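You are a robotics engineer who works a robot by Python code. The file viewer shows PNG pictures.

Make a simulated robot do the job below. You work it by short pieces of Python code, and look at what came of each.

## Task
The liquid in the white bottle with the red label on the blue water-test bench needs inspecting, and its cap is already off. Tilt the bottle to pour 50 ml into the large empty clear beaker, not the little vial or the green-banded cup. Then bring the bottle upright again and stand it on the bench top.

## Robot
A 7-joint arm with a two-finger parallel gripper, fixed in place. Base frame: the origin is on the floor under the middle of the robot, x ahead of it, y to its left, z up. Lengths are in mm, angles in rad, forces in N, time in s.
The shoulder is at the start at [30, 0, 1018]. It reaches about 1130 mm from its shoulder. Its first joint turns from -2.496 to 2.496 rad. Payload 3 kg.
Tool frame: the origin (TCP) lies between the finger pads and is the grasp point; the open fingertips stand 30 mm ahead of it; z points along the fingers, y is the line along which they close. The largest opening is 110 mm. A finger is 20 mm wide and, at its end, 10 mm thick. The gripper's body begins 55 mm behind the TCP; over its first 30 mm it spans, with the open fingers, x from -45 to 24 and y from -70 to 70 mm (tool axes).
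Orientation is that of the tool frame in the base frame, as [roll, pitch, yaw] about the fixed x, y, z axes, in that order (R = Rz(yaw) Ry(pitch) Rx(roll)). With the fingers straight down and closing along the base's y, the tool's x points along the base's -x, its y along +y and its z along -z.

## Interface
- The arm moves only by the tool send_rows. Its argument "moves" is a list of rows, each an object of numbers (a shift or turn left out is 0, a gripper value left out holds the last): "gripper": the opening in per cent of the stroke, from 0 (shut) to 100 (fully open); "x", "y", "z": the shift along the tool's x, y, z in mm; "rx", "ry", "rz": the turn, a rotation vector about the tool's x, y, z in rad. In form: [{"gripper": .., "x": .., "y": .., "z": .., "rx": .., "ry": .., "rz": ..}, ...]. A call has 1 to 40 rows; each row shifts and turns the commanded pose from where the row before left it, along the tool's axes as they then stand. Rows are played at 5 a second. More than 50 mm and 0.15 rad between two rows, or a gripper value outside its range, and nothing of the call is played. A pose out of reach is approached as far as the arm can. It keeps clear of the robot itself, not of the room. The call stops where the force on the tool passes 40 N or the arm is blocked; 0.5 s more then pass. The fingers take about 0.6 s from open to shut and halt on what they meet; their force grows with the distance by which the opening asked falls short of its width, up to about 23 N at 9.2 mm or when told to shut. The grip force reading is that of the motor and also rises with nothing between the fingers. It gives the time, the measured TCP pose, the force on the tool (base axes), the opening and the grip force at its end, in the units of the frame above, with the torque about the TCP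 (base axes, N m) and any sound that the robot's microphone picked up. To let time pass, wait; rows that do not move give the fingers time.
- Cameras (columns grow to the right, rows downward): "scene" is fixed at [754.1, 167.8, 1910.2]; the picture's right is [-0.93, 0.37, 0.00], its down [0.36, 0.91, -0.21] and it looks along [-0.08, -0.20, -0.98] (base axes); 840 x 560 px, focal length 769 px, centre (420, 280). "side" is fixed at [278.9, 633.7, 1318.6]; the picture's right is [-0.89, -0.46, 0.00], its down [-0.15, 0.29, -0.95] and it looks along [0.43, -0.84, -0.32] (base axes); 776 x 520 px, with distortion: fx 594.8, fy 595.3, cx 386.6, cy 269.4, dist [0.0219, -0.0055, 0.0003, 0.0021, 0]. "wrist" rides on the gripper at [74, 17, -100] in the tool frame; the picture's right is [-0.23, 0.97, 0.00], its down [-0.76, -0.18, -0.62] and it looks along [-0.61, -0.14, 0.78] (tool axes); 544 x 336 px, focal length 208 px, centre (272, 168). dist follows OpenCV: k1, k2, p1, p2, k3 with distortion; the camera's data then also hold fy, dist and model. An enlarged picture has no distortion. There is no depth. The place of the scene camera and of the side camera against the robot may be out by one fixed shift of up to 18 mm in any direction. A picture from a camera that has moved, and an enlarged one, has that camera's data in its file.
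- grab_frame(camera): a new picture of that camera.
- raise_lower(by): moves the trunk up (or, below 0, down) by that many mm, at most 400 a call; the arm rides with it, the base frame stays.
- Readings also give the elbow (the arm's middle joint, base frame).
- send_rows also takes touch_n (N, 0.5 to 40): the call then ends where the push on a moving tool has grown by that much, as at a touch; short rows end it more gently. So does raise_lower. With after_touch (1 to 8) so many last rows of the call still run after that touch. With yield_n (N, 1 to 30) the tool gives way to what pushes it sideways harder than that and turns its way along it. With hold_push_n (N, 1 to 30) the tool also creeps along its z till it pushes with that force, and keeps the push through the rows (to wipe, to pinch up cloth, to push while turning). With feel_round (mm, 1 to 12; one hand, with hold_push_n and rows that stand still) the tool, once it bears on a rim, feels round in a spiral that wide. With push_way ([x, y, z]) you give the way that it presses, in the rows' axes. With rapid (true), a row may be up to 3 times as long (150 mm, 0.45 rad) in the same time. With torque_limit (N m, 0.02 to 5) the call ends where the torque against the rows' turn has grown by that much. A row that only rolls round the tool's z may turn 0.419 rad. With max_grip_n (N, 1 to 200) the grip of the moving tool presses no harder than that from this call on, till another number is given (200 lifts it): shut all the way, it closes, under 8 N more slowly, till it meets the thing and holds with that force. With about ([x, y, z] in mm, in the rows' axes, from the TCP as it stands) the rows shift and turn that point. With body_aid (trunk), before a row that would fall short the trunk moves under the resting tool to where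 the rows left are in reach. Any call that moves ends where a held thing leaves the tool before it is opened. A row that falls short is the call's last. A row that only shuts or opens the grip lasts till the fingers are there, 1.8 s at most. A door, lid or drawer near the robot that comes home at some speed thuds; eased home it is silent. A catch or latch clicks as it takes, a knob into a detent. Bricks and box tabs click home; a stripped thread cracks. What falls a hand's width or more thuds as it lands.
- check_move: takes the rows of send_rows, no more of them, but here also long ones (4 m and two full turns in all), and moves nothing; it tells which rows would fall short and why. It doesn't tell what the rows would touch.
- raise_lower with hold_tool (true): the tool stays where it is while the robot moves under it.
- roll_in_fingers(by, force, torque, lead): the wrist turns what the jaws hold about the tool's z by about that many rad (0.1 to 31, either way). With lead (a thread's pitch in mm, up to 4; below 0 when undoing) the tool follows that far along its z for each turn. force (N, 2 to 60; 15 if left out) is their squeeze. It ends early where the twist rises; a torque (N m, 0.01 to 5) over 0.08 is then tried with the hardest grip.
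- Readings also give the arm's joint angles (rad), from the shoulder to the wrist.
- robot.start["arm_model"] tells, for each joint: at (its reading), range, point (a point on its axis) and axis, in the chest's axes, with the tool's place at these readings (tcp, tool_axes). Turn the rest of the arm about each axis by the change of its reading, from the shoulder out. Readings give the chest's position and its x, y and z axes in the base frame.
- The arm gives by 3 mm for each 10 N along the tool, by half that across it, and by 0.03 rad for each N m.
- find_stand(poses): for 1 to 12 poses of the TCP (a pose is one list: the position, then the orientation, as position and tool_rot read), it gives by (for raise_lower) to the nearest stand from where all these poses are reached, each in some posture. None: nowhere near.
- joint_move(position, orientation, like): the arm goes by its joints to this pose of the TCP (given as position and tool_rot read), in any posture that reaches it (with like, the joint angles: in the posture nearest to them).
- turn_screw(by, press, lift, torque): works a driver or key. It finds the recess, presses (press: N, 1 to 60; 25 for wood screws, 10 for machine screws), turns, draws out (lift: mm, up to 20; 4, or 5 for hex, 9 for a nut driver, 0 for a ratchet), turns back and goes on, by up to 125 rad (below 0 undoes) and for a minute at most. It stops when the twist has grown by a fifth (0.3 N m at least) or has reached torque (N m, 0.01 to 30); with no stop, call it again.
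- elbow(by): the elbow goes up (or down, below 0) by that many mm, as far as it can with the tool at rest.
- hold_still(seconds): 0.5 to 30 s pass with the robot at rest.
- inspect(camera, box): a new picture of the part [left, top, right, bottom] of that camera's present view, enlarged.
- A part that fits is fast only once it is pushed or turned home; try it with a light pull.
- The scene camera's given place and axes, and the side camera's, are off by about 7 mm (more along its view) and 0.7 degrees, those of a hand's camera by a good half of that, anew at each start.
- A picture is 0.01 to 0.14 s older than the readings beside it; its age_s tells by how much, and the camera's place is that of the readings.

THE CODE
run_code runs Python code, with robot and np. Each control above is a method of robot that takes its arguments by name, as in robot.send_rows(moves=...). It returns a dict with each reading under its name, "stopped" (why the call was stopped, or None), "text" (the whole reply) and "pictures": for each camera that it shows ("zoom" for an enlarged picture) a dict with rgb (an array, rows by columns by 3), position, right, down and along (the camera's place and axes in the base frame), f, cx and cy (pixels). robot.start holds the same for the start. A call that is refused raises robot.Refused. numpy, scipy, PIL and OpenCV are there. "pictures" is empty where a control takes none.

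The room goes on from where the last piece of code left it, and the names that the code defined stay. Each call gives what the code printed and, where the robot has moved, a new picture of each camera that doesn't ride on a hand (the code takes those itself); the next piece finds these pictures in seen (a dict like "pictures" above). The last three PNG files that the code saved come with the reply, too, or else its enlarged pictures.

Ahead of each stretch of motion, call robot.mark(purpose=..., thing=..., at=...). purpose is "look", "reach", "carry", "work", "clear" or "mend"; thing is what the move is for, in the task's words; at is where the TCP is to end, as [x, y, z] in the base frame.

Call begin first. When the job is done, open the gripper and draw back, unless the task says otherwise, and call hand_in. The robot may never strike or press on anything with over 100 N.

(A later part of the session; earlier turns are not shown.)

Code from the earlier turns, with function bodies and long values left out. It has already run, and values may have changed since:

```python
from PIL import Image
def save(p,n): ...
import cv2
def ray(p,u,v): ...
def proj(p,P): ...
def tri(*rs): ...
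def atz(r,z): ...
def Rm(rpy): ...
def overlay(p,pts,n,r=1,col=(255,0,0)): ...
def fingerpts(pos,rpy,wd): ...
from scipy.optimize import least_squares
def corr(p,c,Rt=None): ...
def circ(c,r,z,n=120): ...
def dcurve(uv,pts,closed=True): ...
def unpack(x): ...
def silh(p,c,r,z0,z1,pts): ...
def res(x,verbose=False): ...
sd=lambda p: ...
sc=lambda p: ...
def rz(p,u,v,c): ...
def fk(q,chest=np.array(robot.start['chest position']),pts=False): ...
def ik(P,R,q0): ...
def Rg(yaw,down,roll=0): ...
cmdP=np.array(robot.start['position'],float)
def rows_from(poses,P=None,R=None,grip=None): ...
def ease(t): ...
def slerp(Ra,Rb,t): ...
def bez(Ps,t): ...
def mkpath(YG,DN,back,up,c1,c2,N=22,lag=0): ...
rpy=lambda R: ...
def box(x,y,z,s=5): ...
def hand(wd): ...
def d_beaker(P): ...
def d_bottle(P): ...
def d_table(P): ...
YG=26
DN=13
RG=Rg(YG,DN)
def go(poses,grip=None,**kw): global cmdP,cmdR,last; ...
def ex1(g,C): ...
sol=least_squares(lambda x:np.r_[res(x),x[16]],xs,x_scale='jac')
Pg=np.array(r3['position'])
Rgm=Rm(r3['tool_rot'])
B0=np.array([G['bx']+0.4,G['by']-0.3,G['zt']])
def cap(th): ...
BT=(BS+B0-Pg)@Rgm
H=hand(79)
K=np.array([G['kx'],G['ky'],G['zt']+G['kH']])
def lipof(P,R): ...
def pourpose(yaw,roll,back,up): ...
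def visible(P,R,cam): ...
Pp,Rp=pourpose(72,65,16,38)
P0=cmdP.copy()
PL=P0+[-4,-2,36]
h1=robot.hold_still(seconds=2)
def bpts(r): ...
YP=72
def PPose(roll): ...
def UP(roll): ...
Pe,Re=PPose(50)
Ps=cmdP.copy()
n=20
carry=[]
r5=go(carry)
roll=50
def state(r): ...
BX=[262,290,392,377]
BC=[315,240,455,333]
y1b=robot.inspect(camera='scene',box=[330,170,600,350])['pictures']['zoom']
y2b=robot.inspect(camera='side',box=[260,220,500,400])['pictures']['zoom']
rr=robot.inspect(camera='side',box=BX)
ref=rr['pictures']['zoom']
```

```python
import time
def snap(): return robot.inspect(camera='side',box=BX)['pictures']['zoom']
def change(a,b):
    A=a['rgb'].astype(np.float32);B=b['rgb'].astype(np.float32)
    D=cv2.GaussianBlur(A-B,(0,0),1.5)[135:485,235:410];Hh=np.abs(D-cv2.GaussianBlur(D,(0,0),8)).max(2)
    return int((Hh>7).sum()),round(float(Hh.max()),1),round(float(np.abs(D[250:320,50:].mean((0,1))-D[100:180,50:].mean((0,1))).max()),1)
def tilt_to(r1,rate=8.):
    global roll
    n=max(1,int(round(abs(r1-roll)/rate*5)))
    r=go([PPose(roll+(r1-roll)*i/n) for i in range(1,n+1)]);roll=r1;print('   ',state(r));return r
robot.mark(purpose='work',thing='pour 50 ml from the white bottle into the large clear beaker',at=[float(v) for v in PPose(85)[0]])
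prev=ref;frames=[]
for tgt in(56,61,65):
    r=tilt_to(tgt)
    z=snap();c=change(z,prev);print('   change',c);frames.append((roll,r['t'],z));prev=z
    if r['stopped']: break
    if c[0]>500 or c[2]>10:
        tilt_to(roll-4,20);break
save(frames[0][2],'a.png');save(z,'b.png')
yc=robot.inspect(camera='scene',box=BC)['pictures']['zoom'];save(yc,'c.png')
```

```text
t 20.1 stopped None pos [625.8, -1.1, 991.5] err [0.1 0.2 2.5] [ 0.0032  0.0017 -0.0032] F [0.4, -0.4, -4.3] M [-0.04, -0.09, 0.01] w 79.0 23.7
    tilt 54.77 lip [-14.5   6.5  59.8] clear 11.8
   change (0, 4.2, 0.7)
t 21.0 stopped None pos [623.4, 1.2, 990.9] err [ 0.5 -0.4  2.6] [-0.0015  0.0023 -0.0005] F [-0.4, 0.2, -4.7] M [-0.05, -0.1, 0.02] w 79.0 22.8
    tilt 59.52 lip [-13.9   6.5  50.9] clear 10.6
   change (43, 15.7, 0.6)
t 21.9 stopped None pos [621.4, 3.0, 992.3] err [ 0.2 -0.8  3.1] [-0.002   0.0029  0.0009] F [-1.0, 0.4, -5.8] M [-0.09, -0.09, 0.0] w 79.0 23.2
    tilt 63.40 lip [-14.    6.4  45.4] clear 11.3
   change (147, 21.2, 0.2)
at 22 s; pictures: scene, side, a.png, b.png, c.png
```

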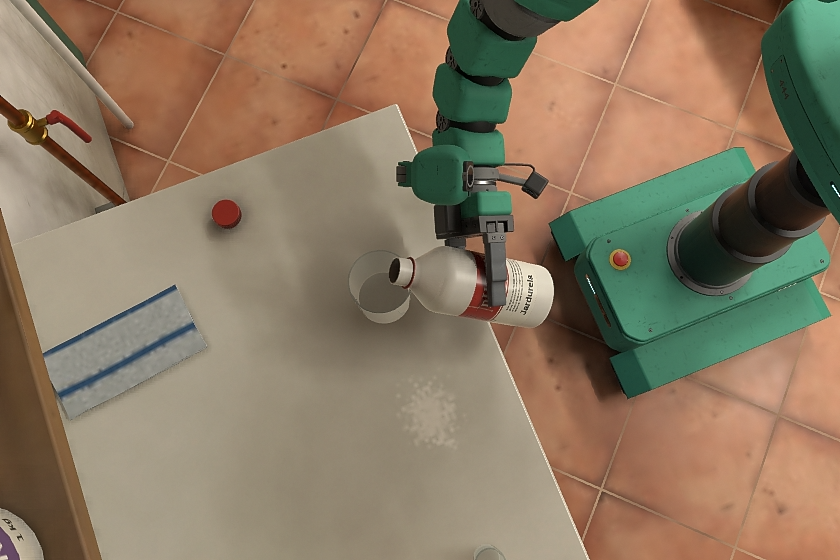

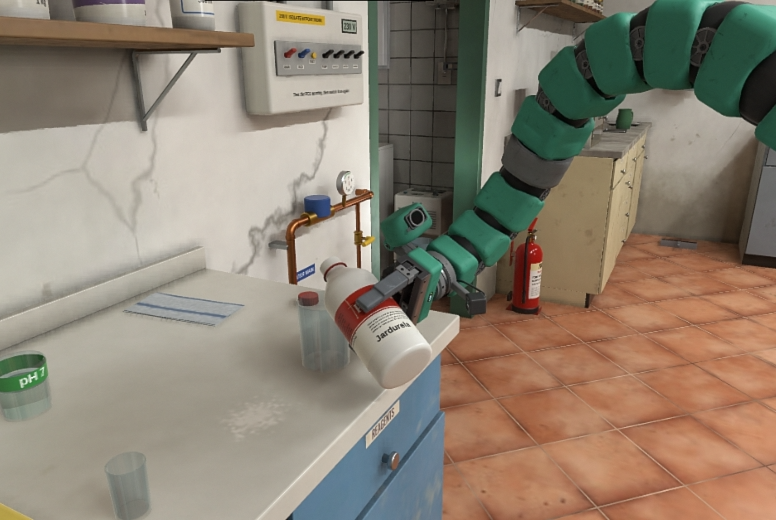

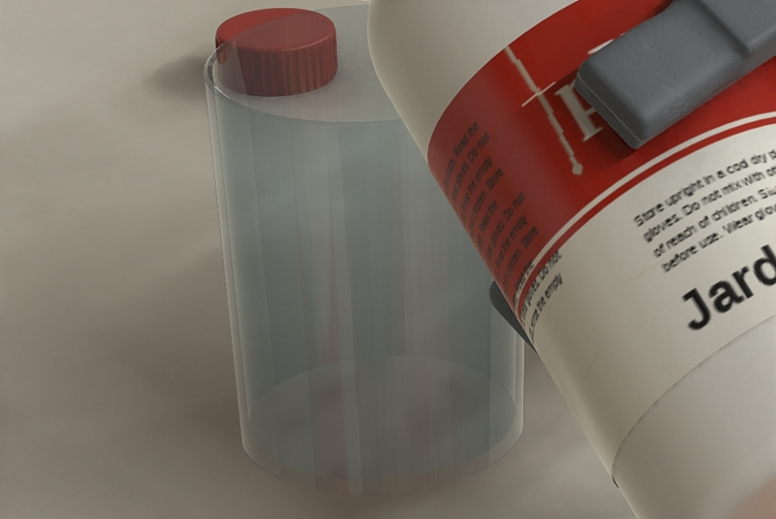

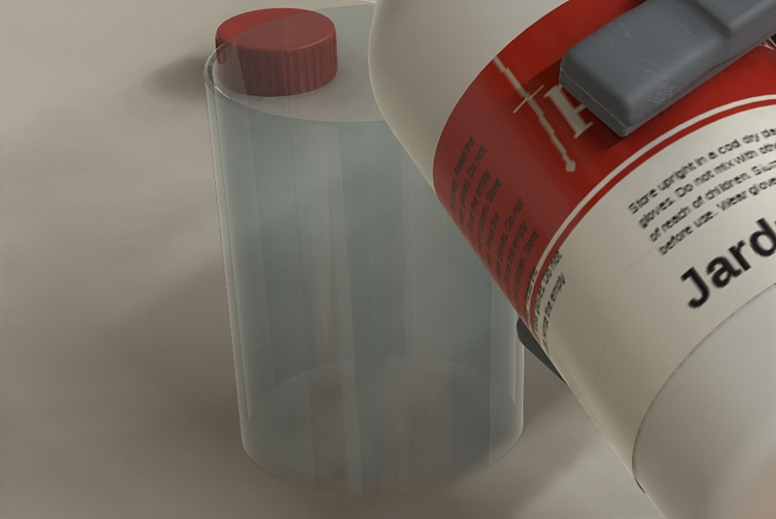

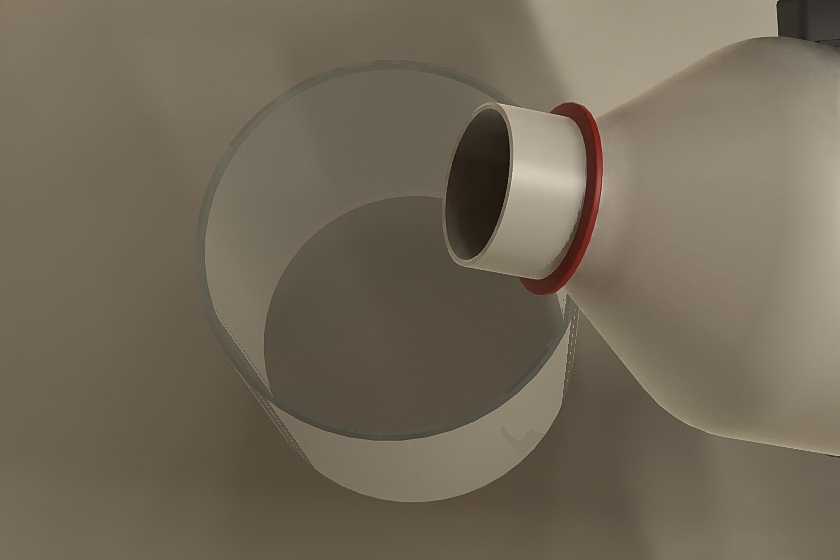

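```python
h2=robot.hold_still(seconds=8);print(h2['mean force'],state(h2))
ref=snap();refc=robot.inspect(camera='scene',box=BC)['pictures']['zoom']
def ex2(g,C):
    k=(g['kx'],g['ky']);p=corr(ref,C['side']);zt=g['zt']
    return np.r_[dcurve(proj(p,circ(k,g['kR'],zt+g['kH'])),[(204.5,72),(345,122),(355,6),(260,111)]),dcurve(proj(p,circ(k,g['kRb'],zt)),[(242,440),(523,425),(385,495)]),dcurve(proj(p,circ(k,g['kRbi'],zt+g['kb'])),[(250,428),(385,482),(514,418)])]/2
extra=[ex1,ex2]
sol=least_squares(lambda x:np.r_[res(x),x[16]],sol.x,x_scale='jac');G2,C2=unpack(sol.x);print(ex2(G2,C2).round(1))
print({k:round(float(v),2) for k,v in G2.items()})
def enh(p,boxx,s=3):
    a=p['rgb'][boxx[1]:boxx[3],boxx[0]:boxx[2]].astype(np.float32);a=cv2.GaussianBlur(a,(0,0),0.7)
    lo,hi=np.percentile(a,[1,99]);return cv2.resize(np.clip((a-lo)/(hi-lo)*255,0,255).astype('uint8'),None,fx=s,fy=s,interpolation=cv2.INTER_CUBIC)
def ri(h): return G2['kRbi']+(G2['kRi']-G2['kRbi'])*h/(G2['kH']-G2['kb'])
def vol(h): return np.pi*h/3*(ri(0)**2+ri(0)*ri(h)+ri(h)**2)/1000
def lev(h,n=72): return circ((G2['kx'],G2['ky']),ri(h),G2['zt']+G2['kb']+h,n)
print([(h,round(vol(h),1)) for h in(1,5,10,12,13,13.8,14,15)])
def show(p,cam,hs,n,bx=(225,290,545,505),s=3):
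    a=enh(p,bx,s)
    for h,col in zip(hs,[(255,0,0),(0,255,0),(255,255,0)]):
        for u,v in proj(corr(p,C2[cam]),lev(h,48)): cv2.circle(a,(int(round((u-bx[0])*s)),int(round((v-bx[1])*s))),1,col,-1)
    Image.fromarray(a).save(n)
show(ref,'side',[0,13.8],'a.png');show(refc,'scene',[0,13.8],'b.png',(230,160,600,520),2)
save(robot.inspect(camera='side',box=[0,340,180,520])['pictures']['zoom'],'c.png')
```

```text
[-0.01, 0.04, -4.53] tilt 63.40 lip [-12.6   6.3  45.4] clear 10.4
[ 0.1  0.6  1.   0.8  0.1  0.1 -0.   0.1 -0.6  0.1]
{'zt': 878.17, 'bx': 701.11, 'by': 83.72, 'bH': 197.92, 'bR': 40.14, 'nR': 15.88, 'kx': 730.49, 'ky': -42.03, 'kH': 100.86, 'kR': 39.89, 'kRi': 38.05, 'kRb': 35.87, 'kRbi': 33.68, 'kb': 2.73, 'ex': 610.87, 'ey': -300.15, 'eyaw': -0.0, 'c1x': 987.48, 'c1y': -163.14, 'c2x': 974.52, 'c2y': -67.12}
[(1, np.float64(3.6)), (5, np.float64(17.9)), (10, np.float64(36.1)), (12, np.float64(43.5)), (13, np.float64(47.1)), (13.8, np.float64(50.1)), (14, np.float64(50.8)), (15, np.float64(54.5))]
at 30 s; pictures: scene, side, a.png, b.png, c.png
```

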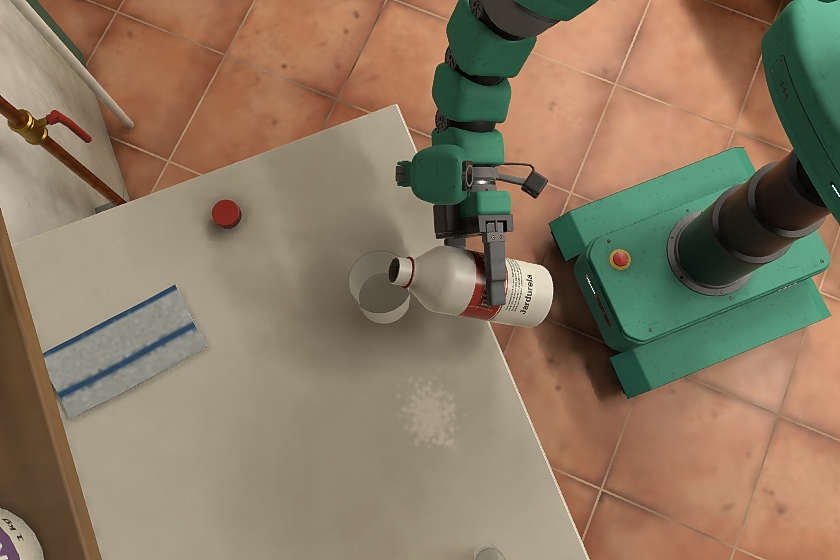

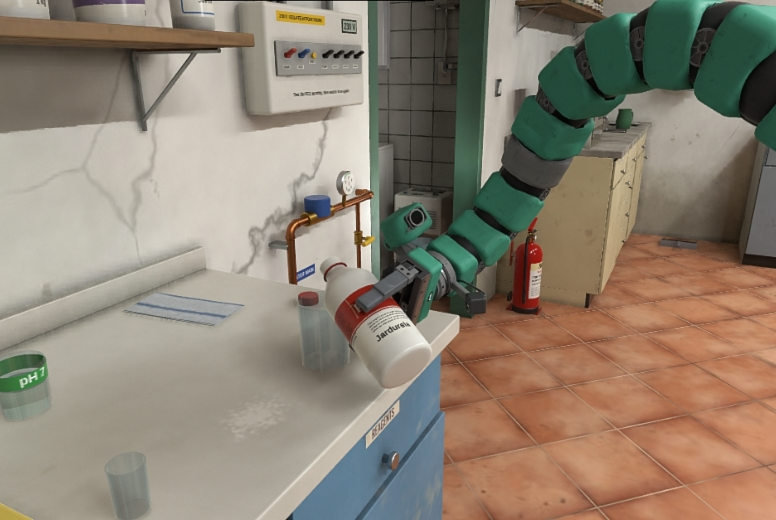

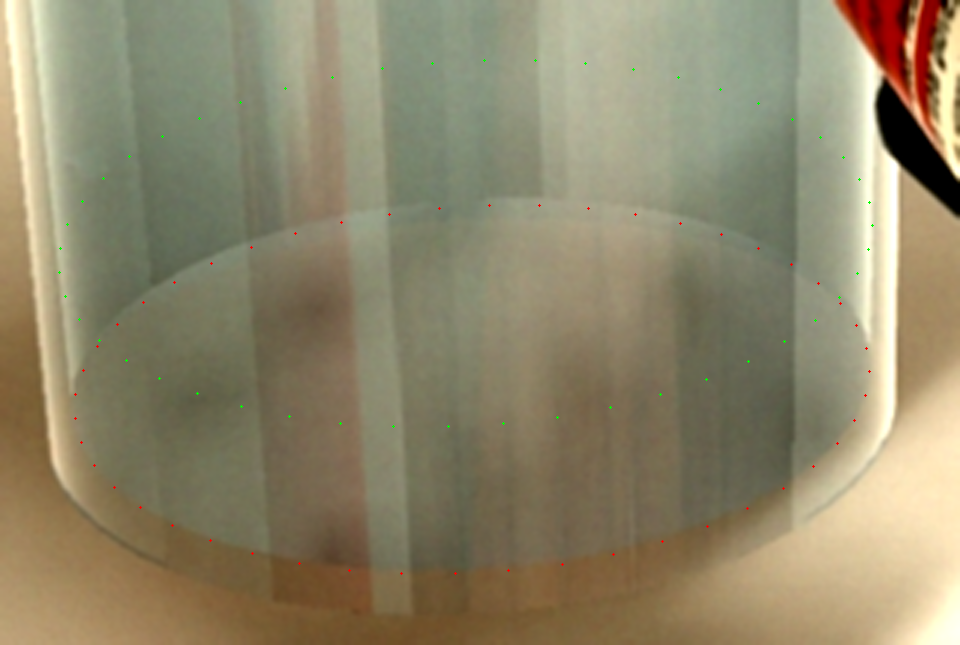

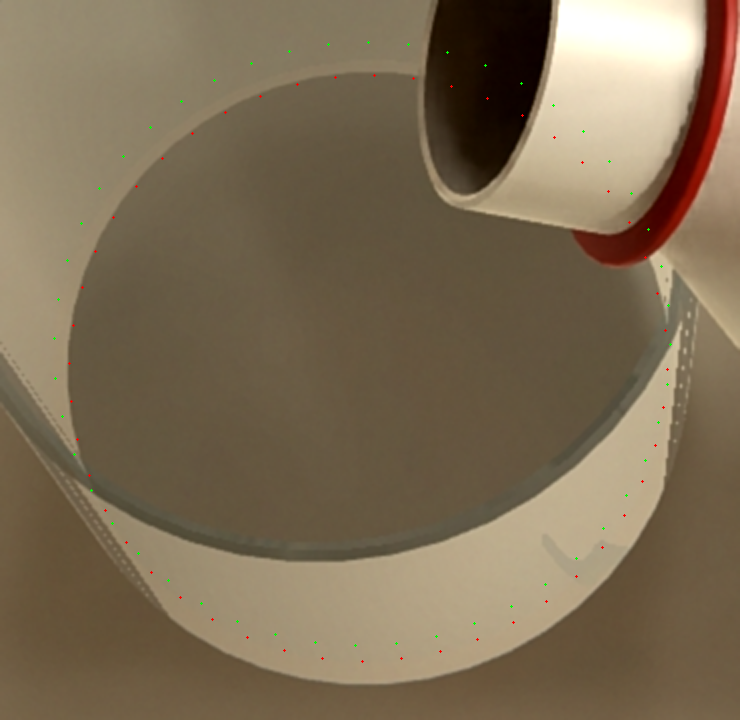

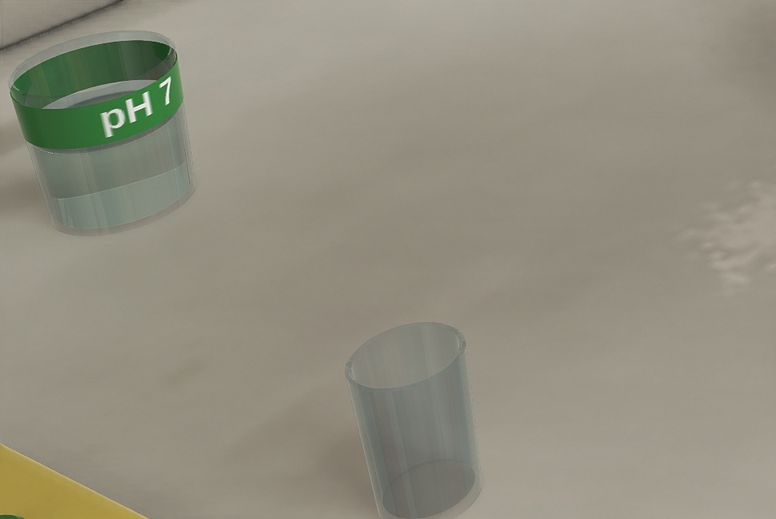

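```python
from scipy.ndimage import map_coordinates
def change(a,b):
    A=a['rgb'].astype(np.float32);B=b['rgb'].astype(np.float32)
    D=cv2.GaussianBlur((A-B)[200:490,240:420],(0,0),1.2);Hh=np.abs(D-cv2.GaussianBlur(D,(0,0),8)).max(2)
    return int((Hh>7).sum()),round(float(Hh.max()),1),round(float(np.abs(D[185:255,50:].mean((0,1))-D[35:115,50:].mean((0,1))).max()),1)
HS=np.arange(0,30,0.05);pc=corr(ref,C2['side'])
UVs=np.array([proj(pc,lev(h,180)) for h in HS]);u0=UVs[0];mid=u0[:,1].mean()
FAR=(u0[:,0]>275)&(u0[:,0]<470)&(u0[:,1]<mid);NEAR=(u0[:,0]>275)&(u0[:,0]<490)&(u0[:,1]>mid)
def level(z,full=False):
    D=cv2.GaussianBlur(z['rgb'].astype(np.float32)-ref['rgb'].astype(np.float32),(0,0),1.0);Gv=np.gradient(D,axis=0)
    Sx=cv2.remap(Gv,(UVs[...,0]-.5).astype(np.float32),(UVs[...,1]-.5).astype(np.float32),cv2.INTER_LINEAR)
    f=np.linalg.norm(Sx[:,FAR].mean(1),axis=1);n=np.linalg.norm(Sx[:,NEAR].mean(1),axis=1)
    if full: return f,n
    i=f.argmax();n2=n*(HS>1.5);j=n2.argmax()
    return dict(far=round(float(vol(HS[i])),1),fs=round(float(f[i]),2),near=round(float(vol(HS[j])),1),ns=round(float(n2[j]),2))
prev=ref;found=False
for tgt in(69,72.5,75.5,78,80):
    r=tilt_to(tgt,6)
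    z=snap();c=change(z,prev);print('   change',c,level(z));frames.append((roll,r['t'],z));prev=z
    if r['stopped']: break
    if c[0]>40 or c[2]>4:
        found=True;tilt_to(roll-3,15);break
save(z,'a.png');z=snap();print(change(z,prev));save(z,'b.png')
yc=robot.inspect(camera='scene',box=BC)['pictures']['zoom'];save(yc,'c.png')
```

```text
t 30.8 stopped None pos [621.0, 6.1, 993.6] err [1.  0.1 3.4] [-0.0037 -0.0005  0.0001] F [0.8, 0.1, -4.4] M [-0.06, -0.05, 0.01] w 79.0 22.9
    tilt 67.03 lip [-13.2   7.5  40.1] clear 11.4
   change (0, 2.5, 0.2) {'far': 2.5, 'fs': 0.18, 'near': 110.5, 'ns': 0.19}
t 31.7 stopped None pos [619.3, 7.3, 994.8] err [ 0.  -0.4  2.8] [-0.0015  0.0049 -0.002 ] F [-0.5, 0.2, -3.6] M [-0.07, -0.02, 0.01] w 79.0 23.0
    tilt 70.73 lip [-14.2   6.9  34.4] clear 11.6
   change (0, 2.3, 0.1) {'far': 2.0, 'fs': 0.23, 'near': 28.3, 'ns': 0.23}
t 32.5 stopped None pos [619.7, 8.2, 996.6] err [ 0.7 -0.9  2.7] [-0.0041 -0.0036 -0.0053] F [0.4, 1.0, -4.4] M [-0.07, -0.04, -0.01] w 79.0 22.6
    tilt 73.11 lip [-13.7   6.2  31.8] clear 11.1
   change (0, 2.2, 0.0) {'far': 2.3, 'fs': 0.33, 'near': 100.3, 'ns': 0.18}
t 33.5 stopped None pos [619.1, 9.5, 998.7] err [ 0.1 -0.7  2.5] [-0.003   0.0018 -0.0019] F [0.0, 0.2, -5.5] M [-0.05, -0.09, -0.02] w 79.0 22.6
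    tilt 75.81 lip [-14.    6.8  28.8] clear 11.5
   change (0, 2.3, 0.0) {'far': 2.1, 'fs': 0.32, 'near': 49.4, 'ns': 0.2}
t 34.5 stopped None pos [620.6, 10.2, 1000.6] err [ 1.5 -0.8  2.4] [ 0.0006  0.0019 -0.0031] F [0.4, 0.5, -5.1] M [-0.06, -0.02, 0.02] w 79.0 23.1
    tilt 77.83 lip [-12.7   6.5  26.9] clear 10.6
   change (0, 2.0, 0.1) {'far': 2.1, 'fs': 0.42, 'near': 49.4, 'ns': 0.2}
(0, 1.8, 0.0)
at 35 s; pictures: scene, side, a.png, b.png, c.png
```

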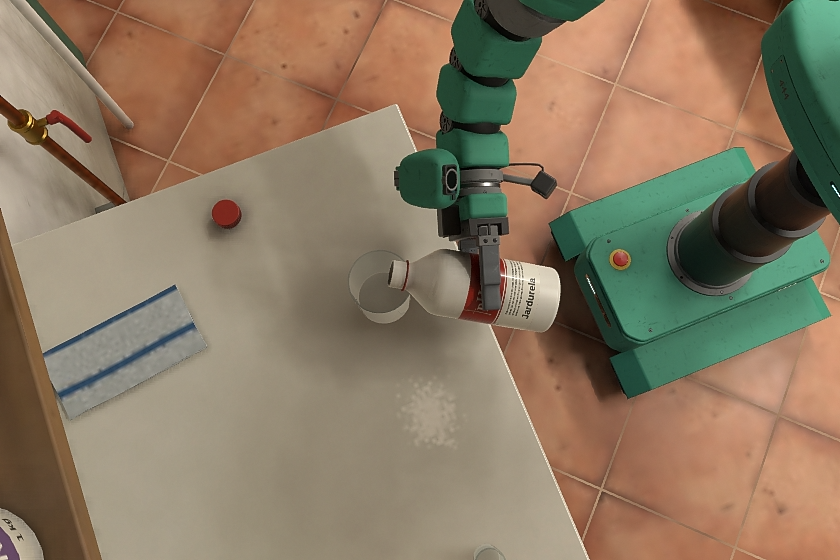

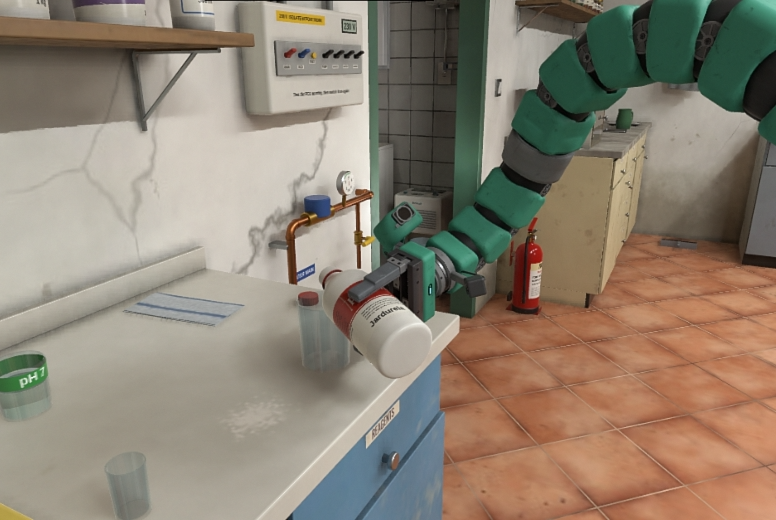

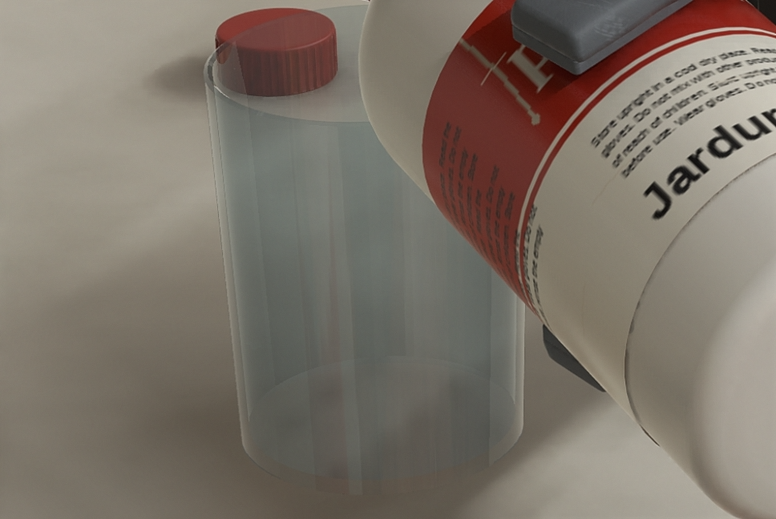

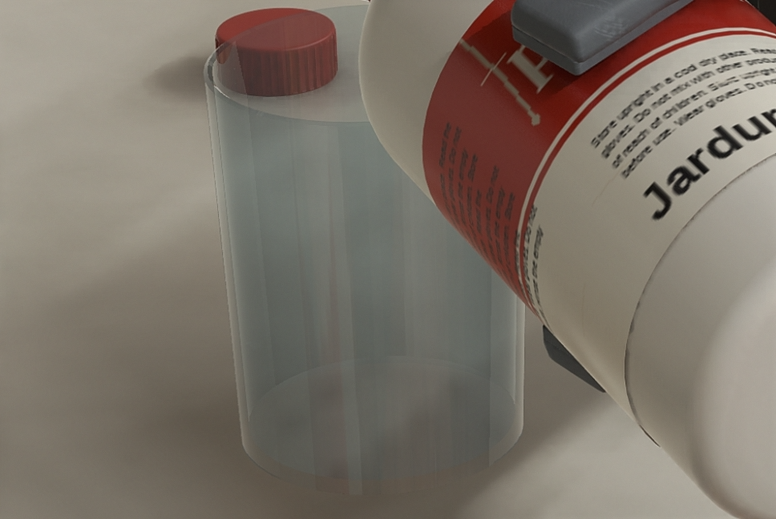

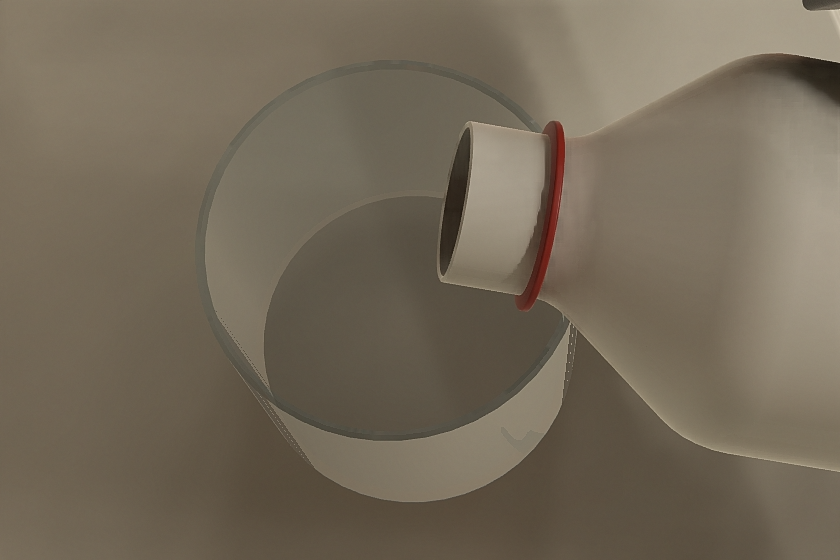

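```python
ref=z;refc=yc;prev=z;found=False
FAR=(u0[:,0]>275)&(u0[:,0]<450)&(u0[:,1]<mid)
while roll<86.9:
    r=tilt_to(roll+1,3)
    z=snap();c=change(z,prev);print('   change',c,level(z));frames.append((roll,r['t'],z));prev=z
    if r['stopped']: break
    if c[1]>3.6 or c[2]>1.2:
        found=True;break
za=z
if found:
    for i in range(3):
        h=robot.hold_still(seconds=0.5);z=snap();L=level(z);print(h['t'],L,change(z,ref));frames.append((roll,h['t'],z))
        if L['fs']>0.7 and L['far']>25:
            tilt_to(roll-4,15);break
yc=robot.inspect(camera='scene',box=BC)['pictures']['zoom']
save(za,'a.png');save(z,'b.png');save(yc,'c.png')
```

```text
t 35.8 stopped None pos [620.6, 11.9, 1001.8] err [1.4 0.5 2.7] [-0.0024  0.0007 -0.0014] F [0.7, -0.9, -5.1] M [-0.04, -0.04, -0.01] w 79.0 23.4
    tilt 78.64 lip [-12.7   8.1  26.5] clear 11.6
   change (0, 2.1, 0.0) {'far': 85.1, 'fs': 0.11, 'near': 14.7, 'ns': 0.13}
t 36.8 stopped None pos [619.2, 12.0, 1002.8] err [-0.1  0.2  2.7] [-0.0015  0.0025 -0.0033] F [-0.1, 0.5, -4.6] M [-0.05, -0.05, -0.01] w 79.0 23.0
    tilt 79.72 lip [-14.3   7.7  25.5] clear 12.2
   change (0, 1.9, 0.0) {'far': 101.1, 'fs': 0.14, 'near': 77.0, 'ns': 0.13}
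t 37.7 stopped None pos [620.1, 11.5, 1003.3] err [ 0.6 -0.7  1.6] [-0.0069 -0.      0.0022] F [-0.2, 0.5, -4.3] M [-0.08, -0.06, -0.02] w 79.0 23.6
    tilt 80.39 lip [-13.2   7.4  24.7] clear 11.3
   change (0, 2.1, 0.1) {'far': 108.3, 'fs': 0.17, 'near': 14.5, 'ns': 0.14}
t 38.7 stopped None pos [620.6, 13.3, 1007.3] err [0.9 0.7 4. ] [ 0.0001  0.0042 -0.0012] F [-0.8, -0.9, -5.1] M [-0.07, -0.04, 0.0] w 79.0 23.3
    tilt 81.75 lip [-13.1   8.5  26.1] clear 13.5
   change (0, 1.9, 0.1) {'far': 2.7, 'fs': 0.19, 'near': 106.6, 'ns': 0.11}
t 39.6 stopped None pos [620.2, 12.9, 1007.3] err [ 0.3 -0.1  2.4] [ 0.0012 -0.0014  0.001 ] F [0.4, -0.4, -3.7] M [-0.03, -0.03, 0.01] w 79.0 22.9
    tilt 82.46 lip [-13.6   7.9  24.8] clear 13.0
   change (0, 2.2, 0.1) {'far': 2.1, 'fs': 0.19, 'near': 111.0, 'ns': 0.16}
t 40.5 stopped None pos [620.8, 11.6, 1008.4] err [ 0.6 -1.7  1.9] [-0.0032 -0.0011 -0.0024] F [0.3, -0.1, -3.8] M [-0.04, -0.02, 0.03] w 79.0 22.6
    tilt 83.31 lip [-13.4   6.   24.3] clear 12.4
   change (1056, 39.7, 1.6) {'far': 59.9, 'fs': 0.38, 'near': 18.1, 'ns': 0.92}
41.2 {'far': 22.5, 'fs': 0.49, 'near': 5.5, 'ns': 3.41} (1483, 33.3, 3.7)
41.9 {'far': 11.3, 'fs': 2.92, 'near': 17.4, 'ns': 3.78} (4996, 96.3, 5.0)
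42.6 {'far': 7.9, 'fs': 2.7, 'near': 38.1, 'ns': 2.64} (6045, 29.1, 7.3)
at 43 s; pictures: scene, side, a.png, b.png, c.png
```

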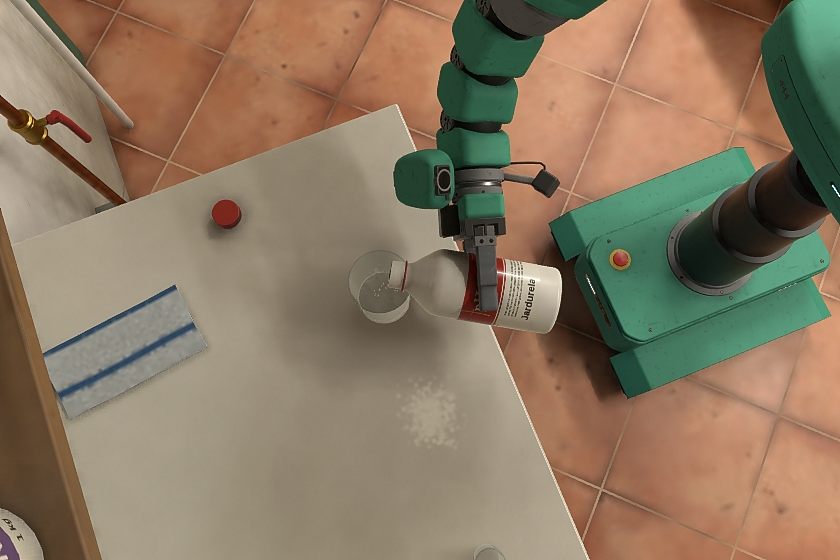

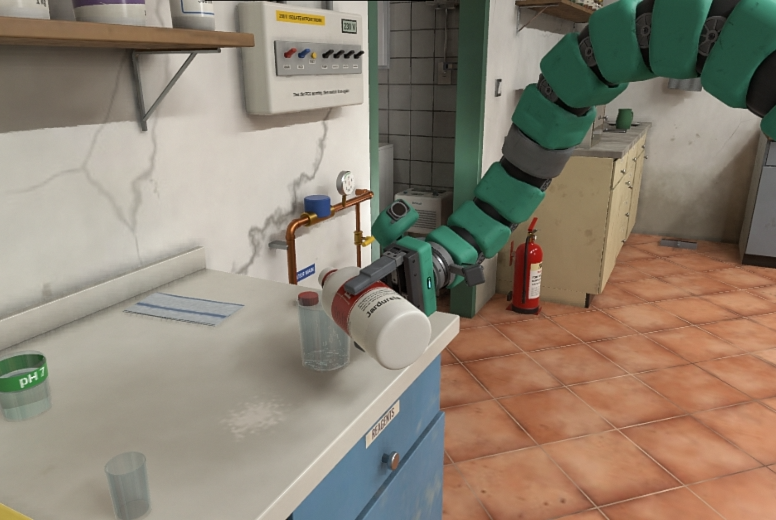

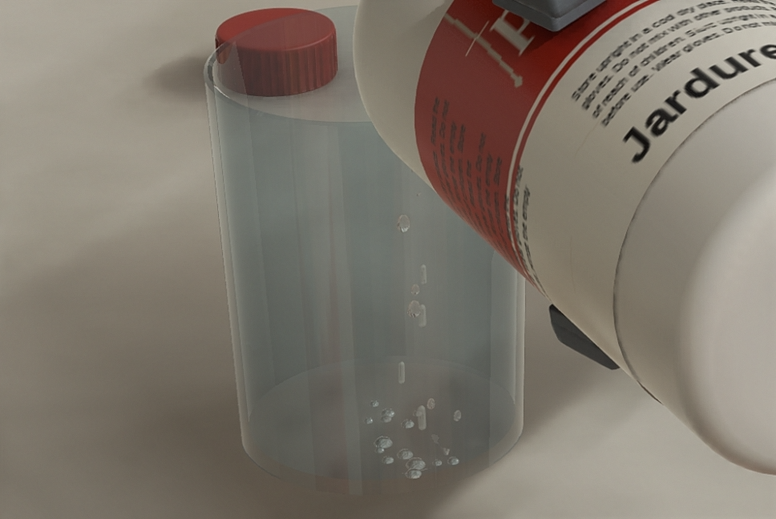

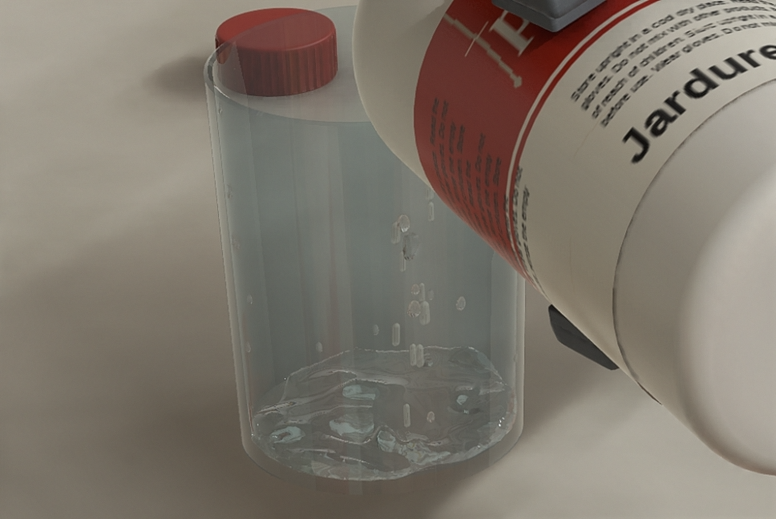

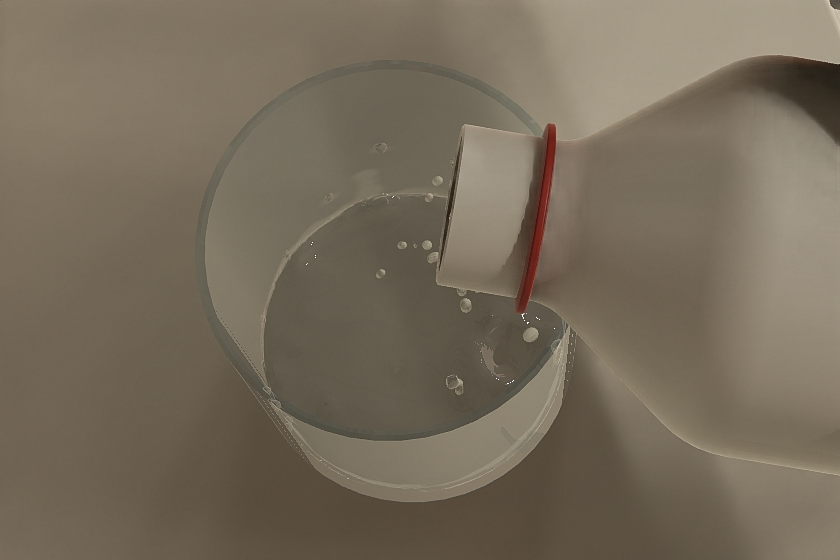

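```python
h=robot.hold_still(seconds=0.5);z=snap();L=level(z);print(h['t'],h['mean force'],L,change(z,ref),state(h));frames.append((roll,h['t'],z))
if L['fs']>0.7 and L['far']>42: tilt_to(roll-4,15)
save(z,'a.png');show(z,'side',[0,13.8],'b.png')
```

```text
46.8 [0.25, 0.03, -3.92] {'far': 18.8, 'fs': 4.0, 'near': 14.5, 'ns': 3.99} (3386, 29.6, 2.2) tilt 83.29 lip [-13.2   6.1  24.3] clear 12.3
at 47 s; pictures: scene, side, a.png, b.png
```

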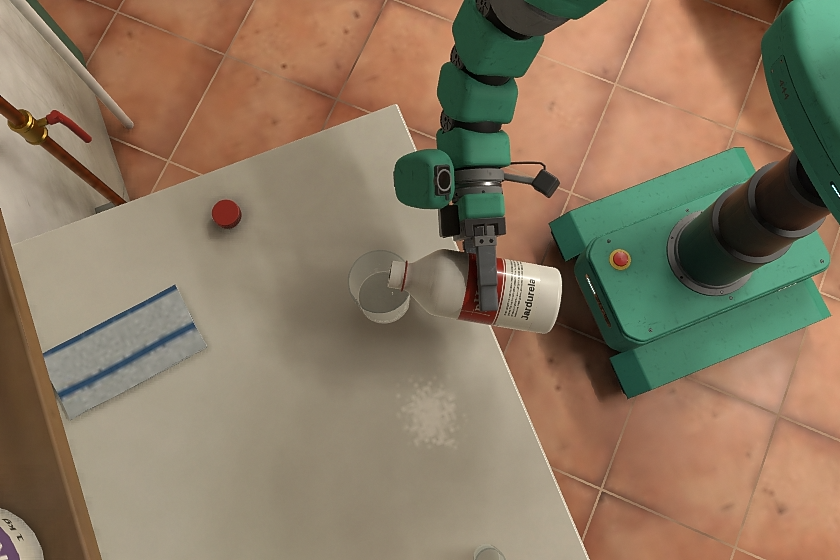

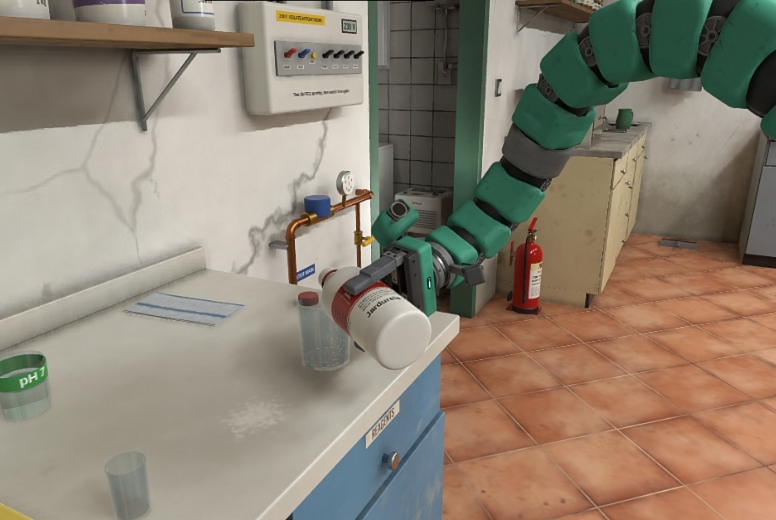

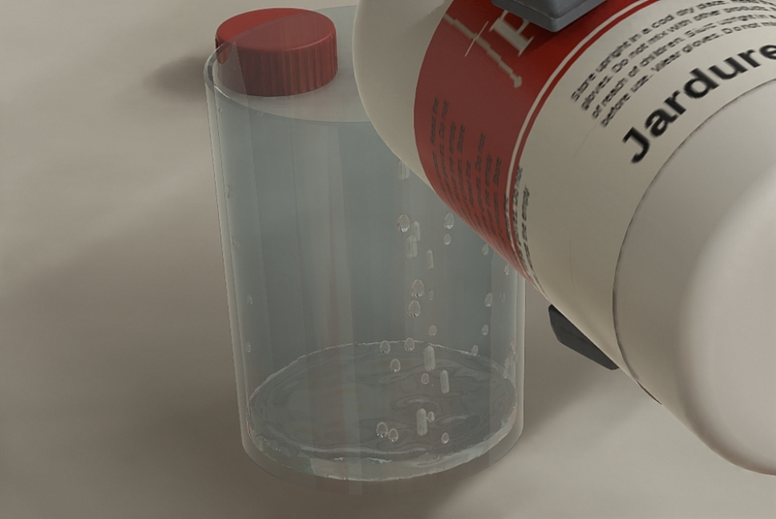

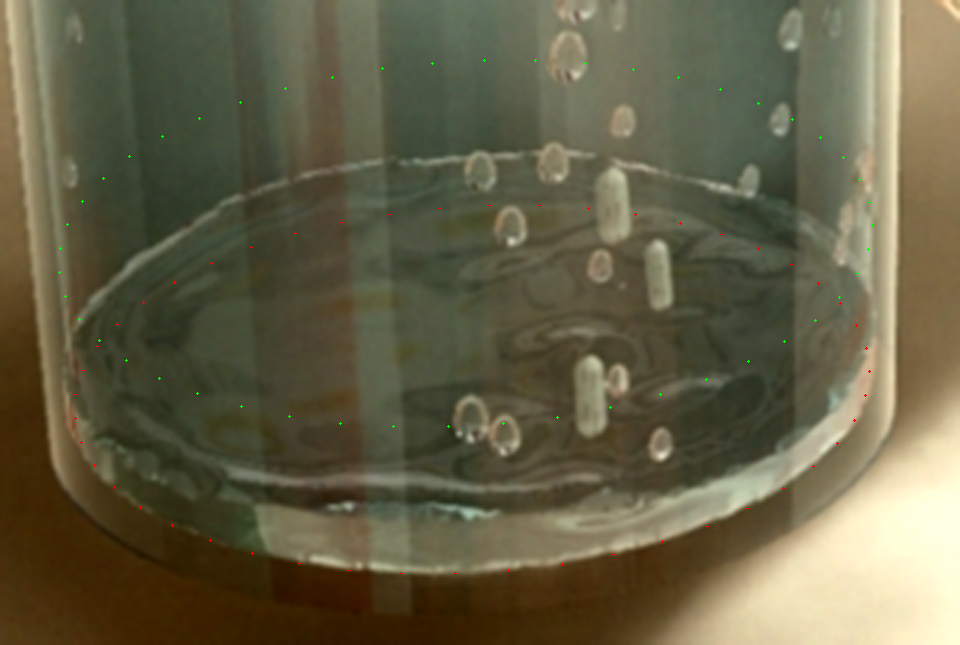

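```python
log=[(46.8,18.8)];lastt=44
def est(n=5):
    a=np.array(log[-n:]);
    if len(a)<3: return a[-1,1],2.
    from scipy.stats import theilslopes
    s=max(0,theilslopes(a[:,1],a[:,0])[0]);return float(np.median(a[:,1]+s*(a[-1,0]-a[:,0]))),s
for i in range(20):
    h=robot.hold_still(seconds=0.5);z=snap();L=level(z);frames.append((roll,h['t'],z));log.append((h['t'],L['far']))
    v,q=est();print(h['t'],h['mean force'][2],L,round(v,1),round(q,2))
    if v>45: tilt_to(roll-4,15);break
    if v+4.5*q>40 and i>=2: break
    if i>=2 and q<1.2 and h['t']-lastt>3.5:
        lastt=tilt_to(roll+0.5,1.5)['t']
save(z,'a.png');show(z,'side',[0,13.8],'b.png')
```

```text
50.4 -4.54 {'far': 21.6, 'fs': 7.69, 'near': 21.9, 'ns': 13.51} 21.6 2.0
51.1 -4.43 {'far': 22.3, 'fs': 7.06, 'near': 22.6, 'ns': 14.17} 22.3 0.81
52.0 -4.41 {'far': 21.2, 'fs': 6.82, 'near': 18.1, 'ns': 6.35} 22.3 0.62
t 52.7 stopped None pos [620.5, 10.8, 1009.0] err [ 0.2 -2.7  1.7] [-0.0035 -0.0015  0.0016] F [-0.4, 0.5, -4.3] M [-0.07, -0.03, 0.03] w 79.0 23.2
    tilt 83.75 lip [-13.6   5.5  24. ] clear 12.5
53.3 -4.17 {'far': 26.8, 'fs': 3.63, 'near': 41.4, 'ns': 4.31} 24.3 0.91
54.0 -4.15 {'far': 25.0, 'fs': 4.64, 'near': 27.7, 'ns': 3.99} 25.1 0.97
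54.7 -4.03 {'far': 24.5, 'fs': 2.7, 'near': 27.0, 'ns': 3.96} 25.1 0.77
55.5 -4.48 {'far': 18.8, 'fs': 3.05, 'near': 34.3, 'ns': 5.19} 24.5 0
56.2 -4.19 {'far': 31.2, 'fs': 4.96, 'near': 35.8, 'ns': 6.33} 25.0 0
56.9 -4.22 {'far': 26.8, 'fs': 6.3, 'near': 44.6, 'ns': 2.68} 26.8 0.83
t 57.5 stopped None pos [620.7, 13.2, 1010.0] err [ 0.2 -0.5  1.9] [-0.0044 -0.0007  0.0016] F [0.3, 0.6, -5.2] M [-0.09, -0.02, -0.03] w 79.0 22.9
    tilt 84.24 lip [-13.5   7.7  24.1] clear 13.4
58.1 -4.56 {'far': 31.2, 'fs': 3.47, 'near': 33.2, 'ns': 7.03} 31.2 2.82
at 58 s; pictures: scene, side, a.png, b.png
```

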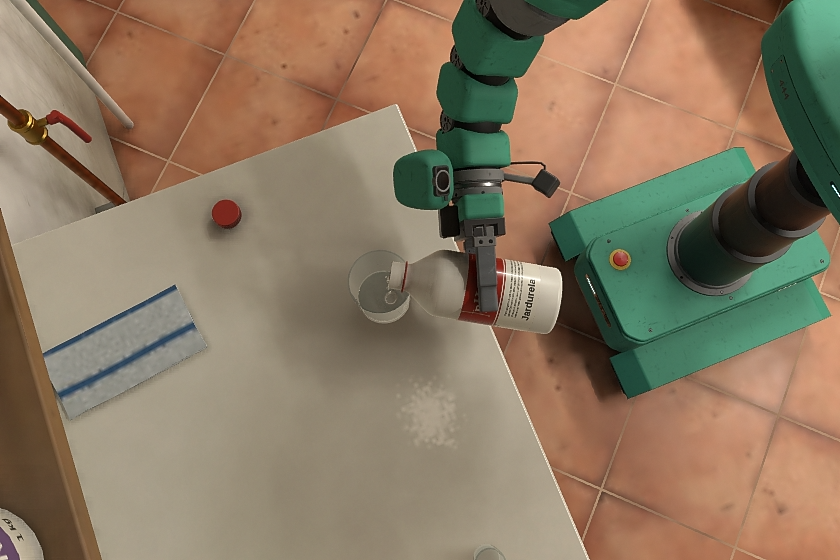

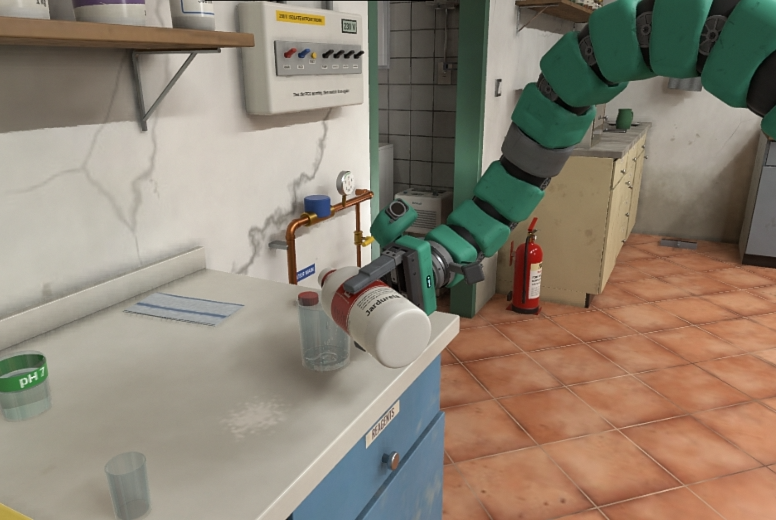

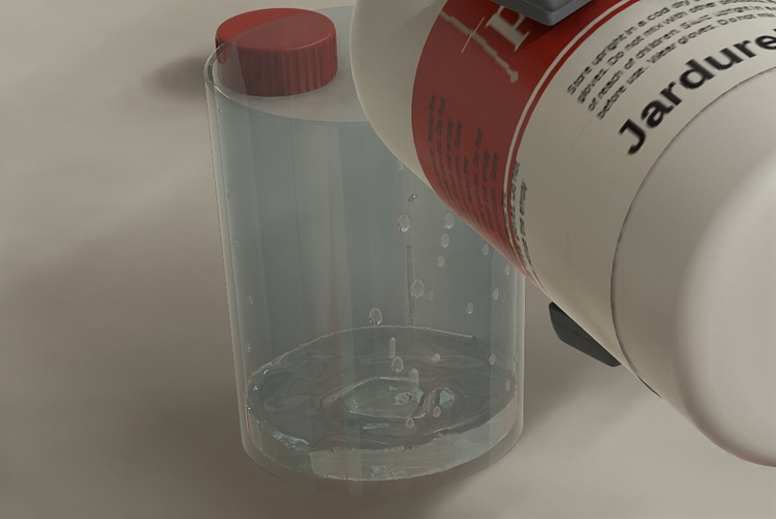

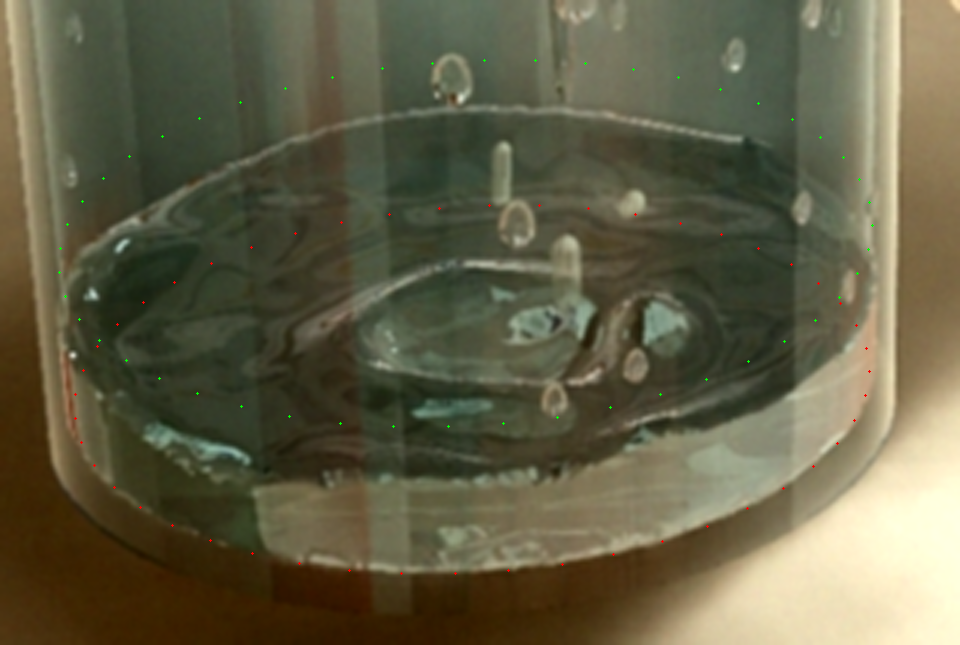

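```python
vs=[]
for i in range(14):
    h=robot.hold_still(seconds=0.5);z=snap();L=level(z);frames.append((roll,h['t'],z));vs.append((L['far']+L['near'])/2)
    print(h['t'],h['mean force'][2],L,round(vs[-1],1))
    if len(vs)>=2 and np.median(vs[-3:])>50.5: tilt_to(roll-4,10);break
    if len(vs)>=3 and np.ptp(vs[-3:])<0.8 and L['ns']>9: break
save(z,'a.png');show(z,'side',[0,13.8],'b.png')
yc=robot.inspect(camera='scene',box=BC)['pictures']['zoom'];save(yc,'c.png')
```

```text
62.1 -3.96 {'far': 40.5, 'fs': 4.21, 'near': 42.2, 'ns': 12.13} 41.4
62.8 -4.38 {'far': 40.7, 'fs': 6.08, 'near': 42.0, 'ns': 12.14} 41.4
63.5 -3.93 {'far': 40.9, 'fs': 6.33, 'near': 41.6, 'ns': 11.65} 41.2
at 64 s; pictures: scene, side, a.png, b.png, c.png
```

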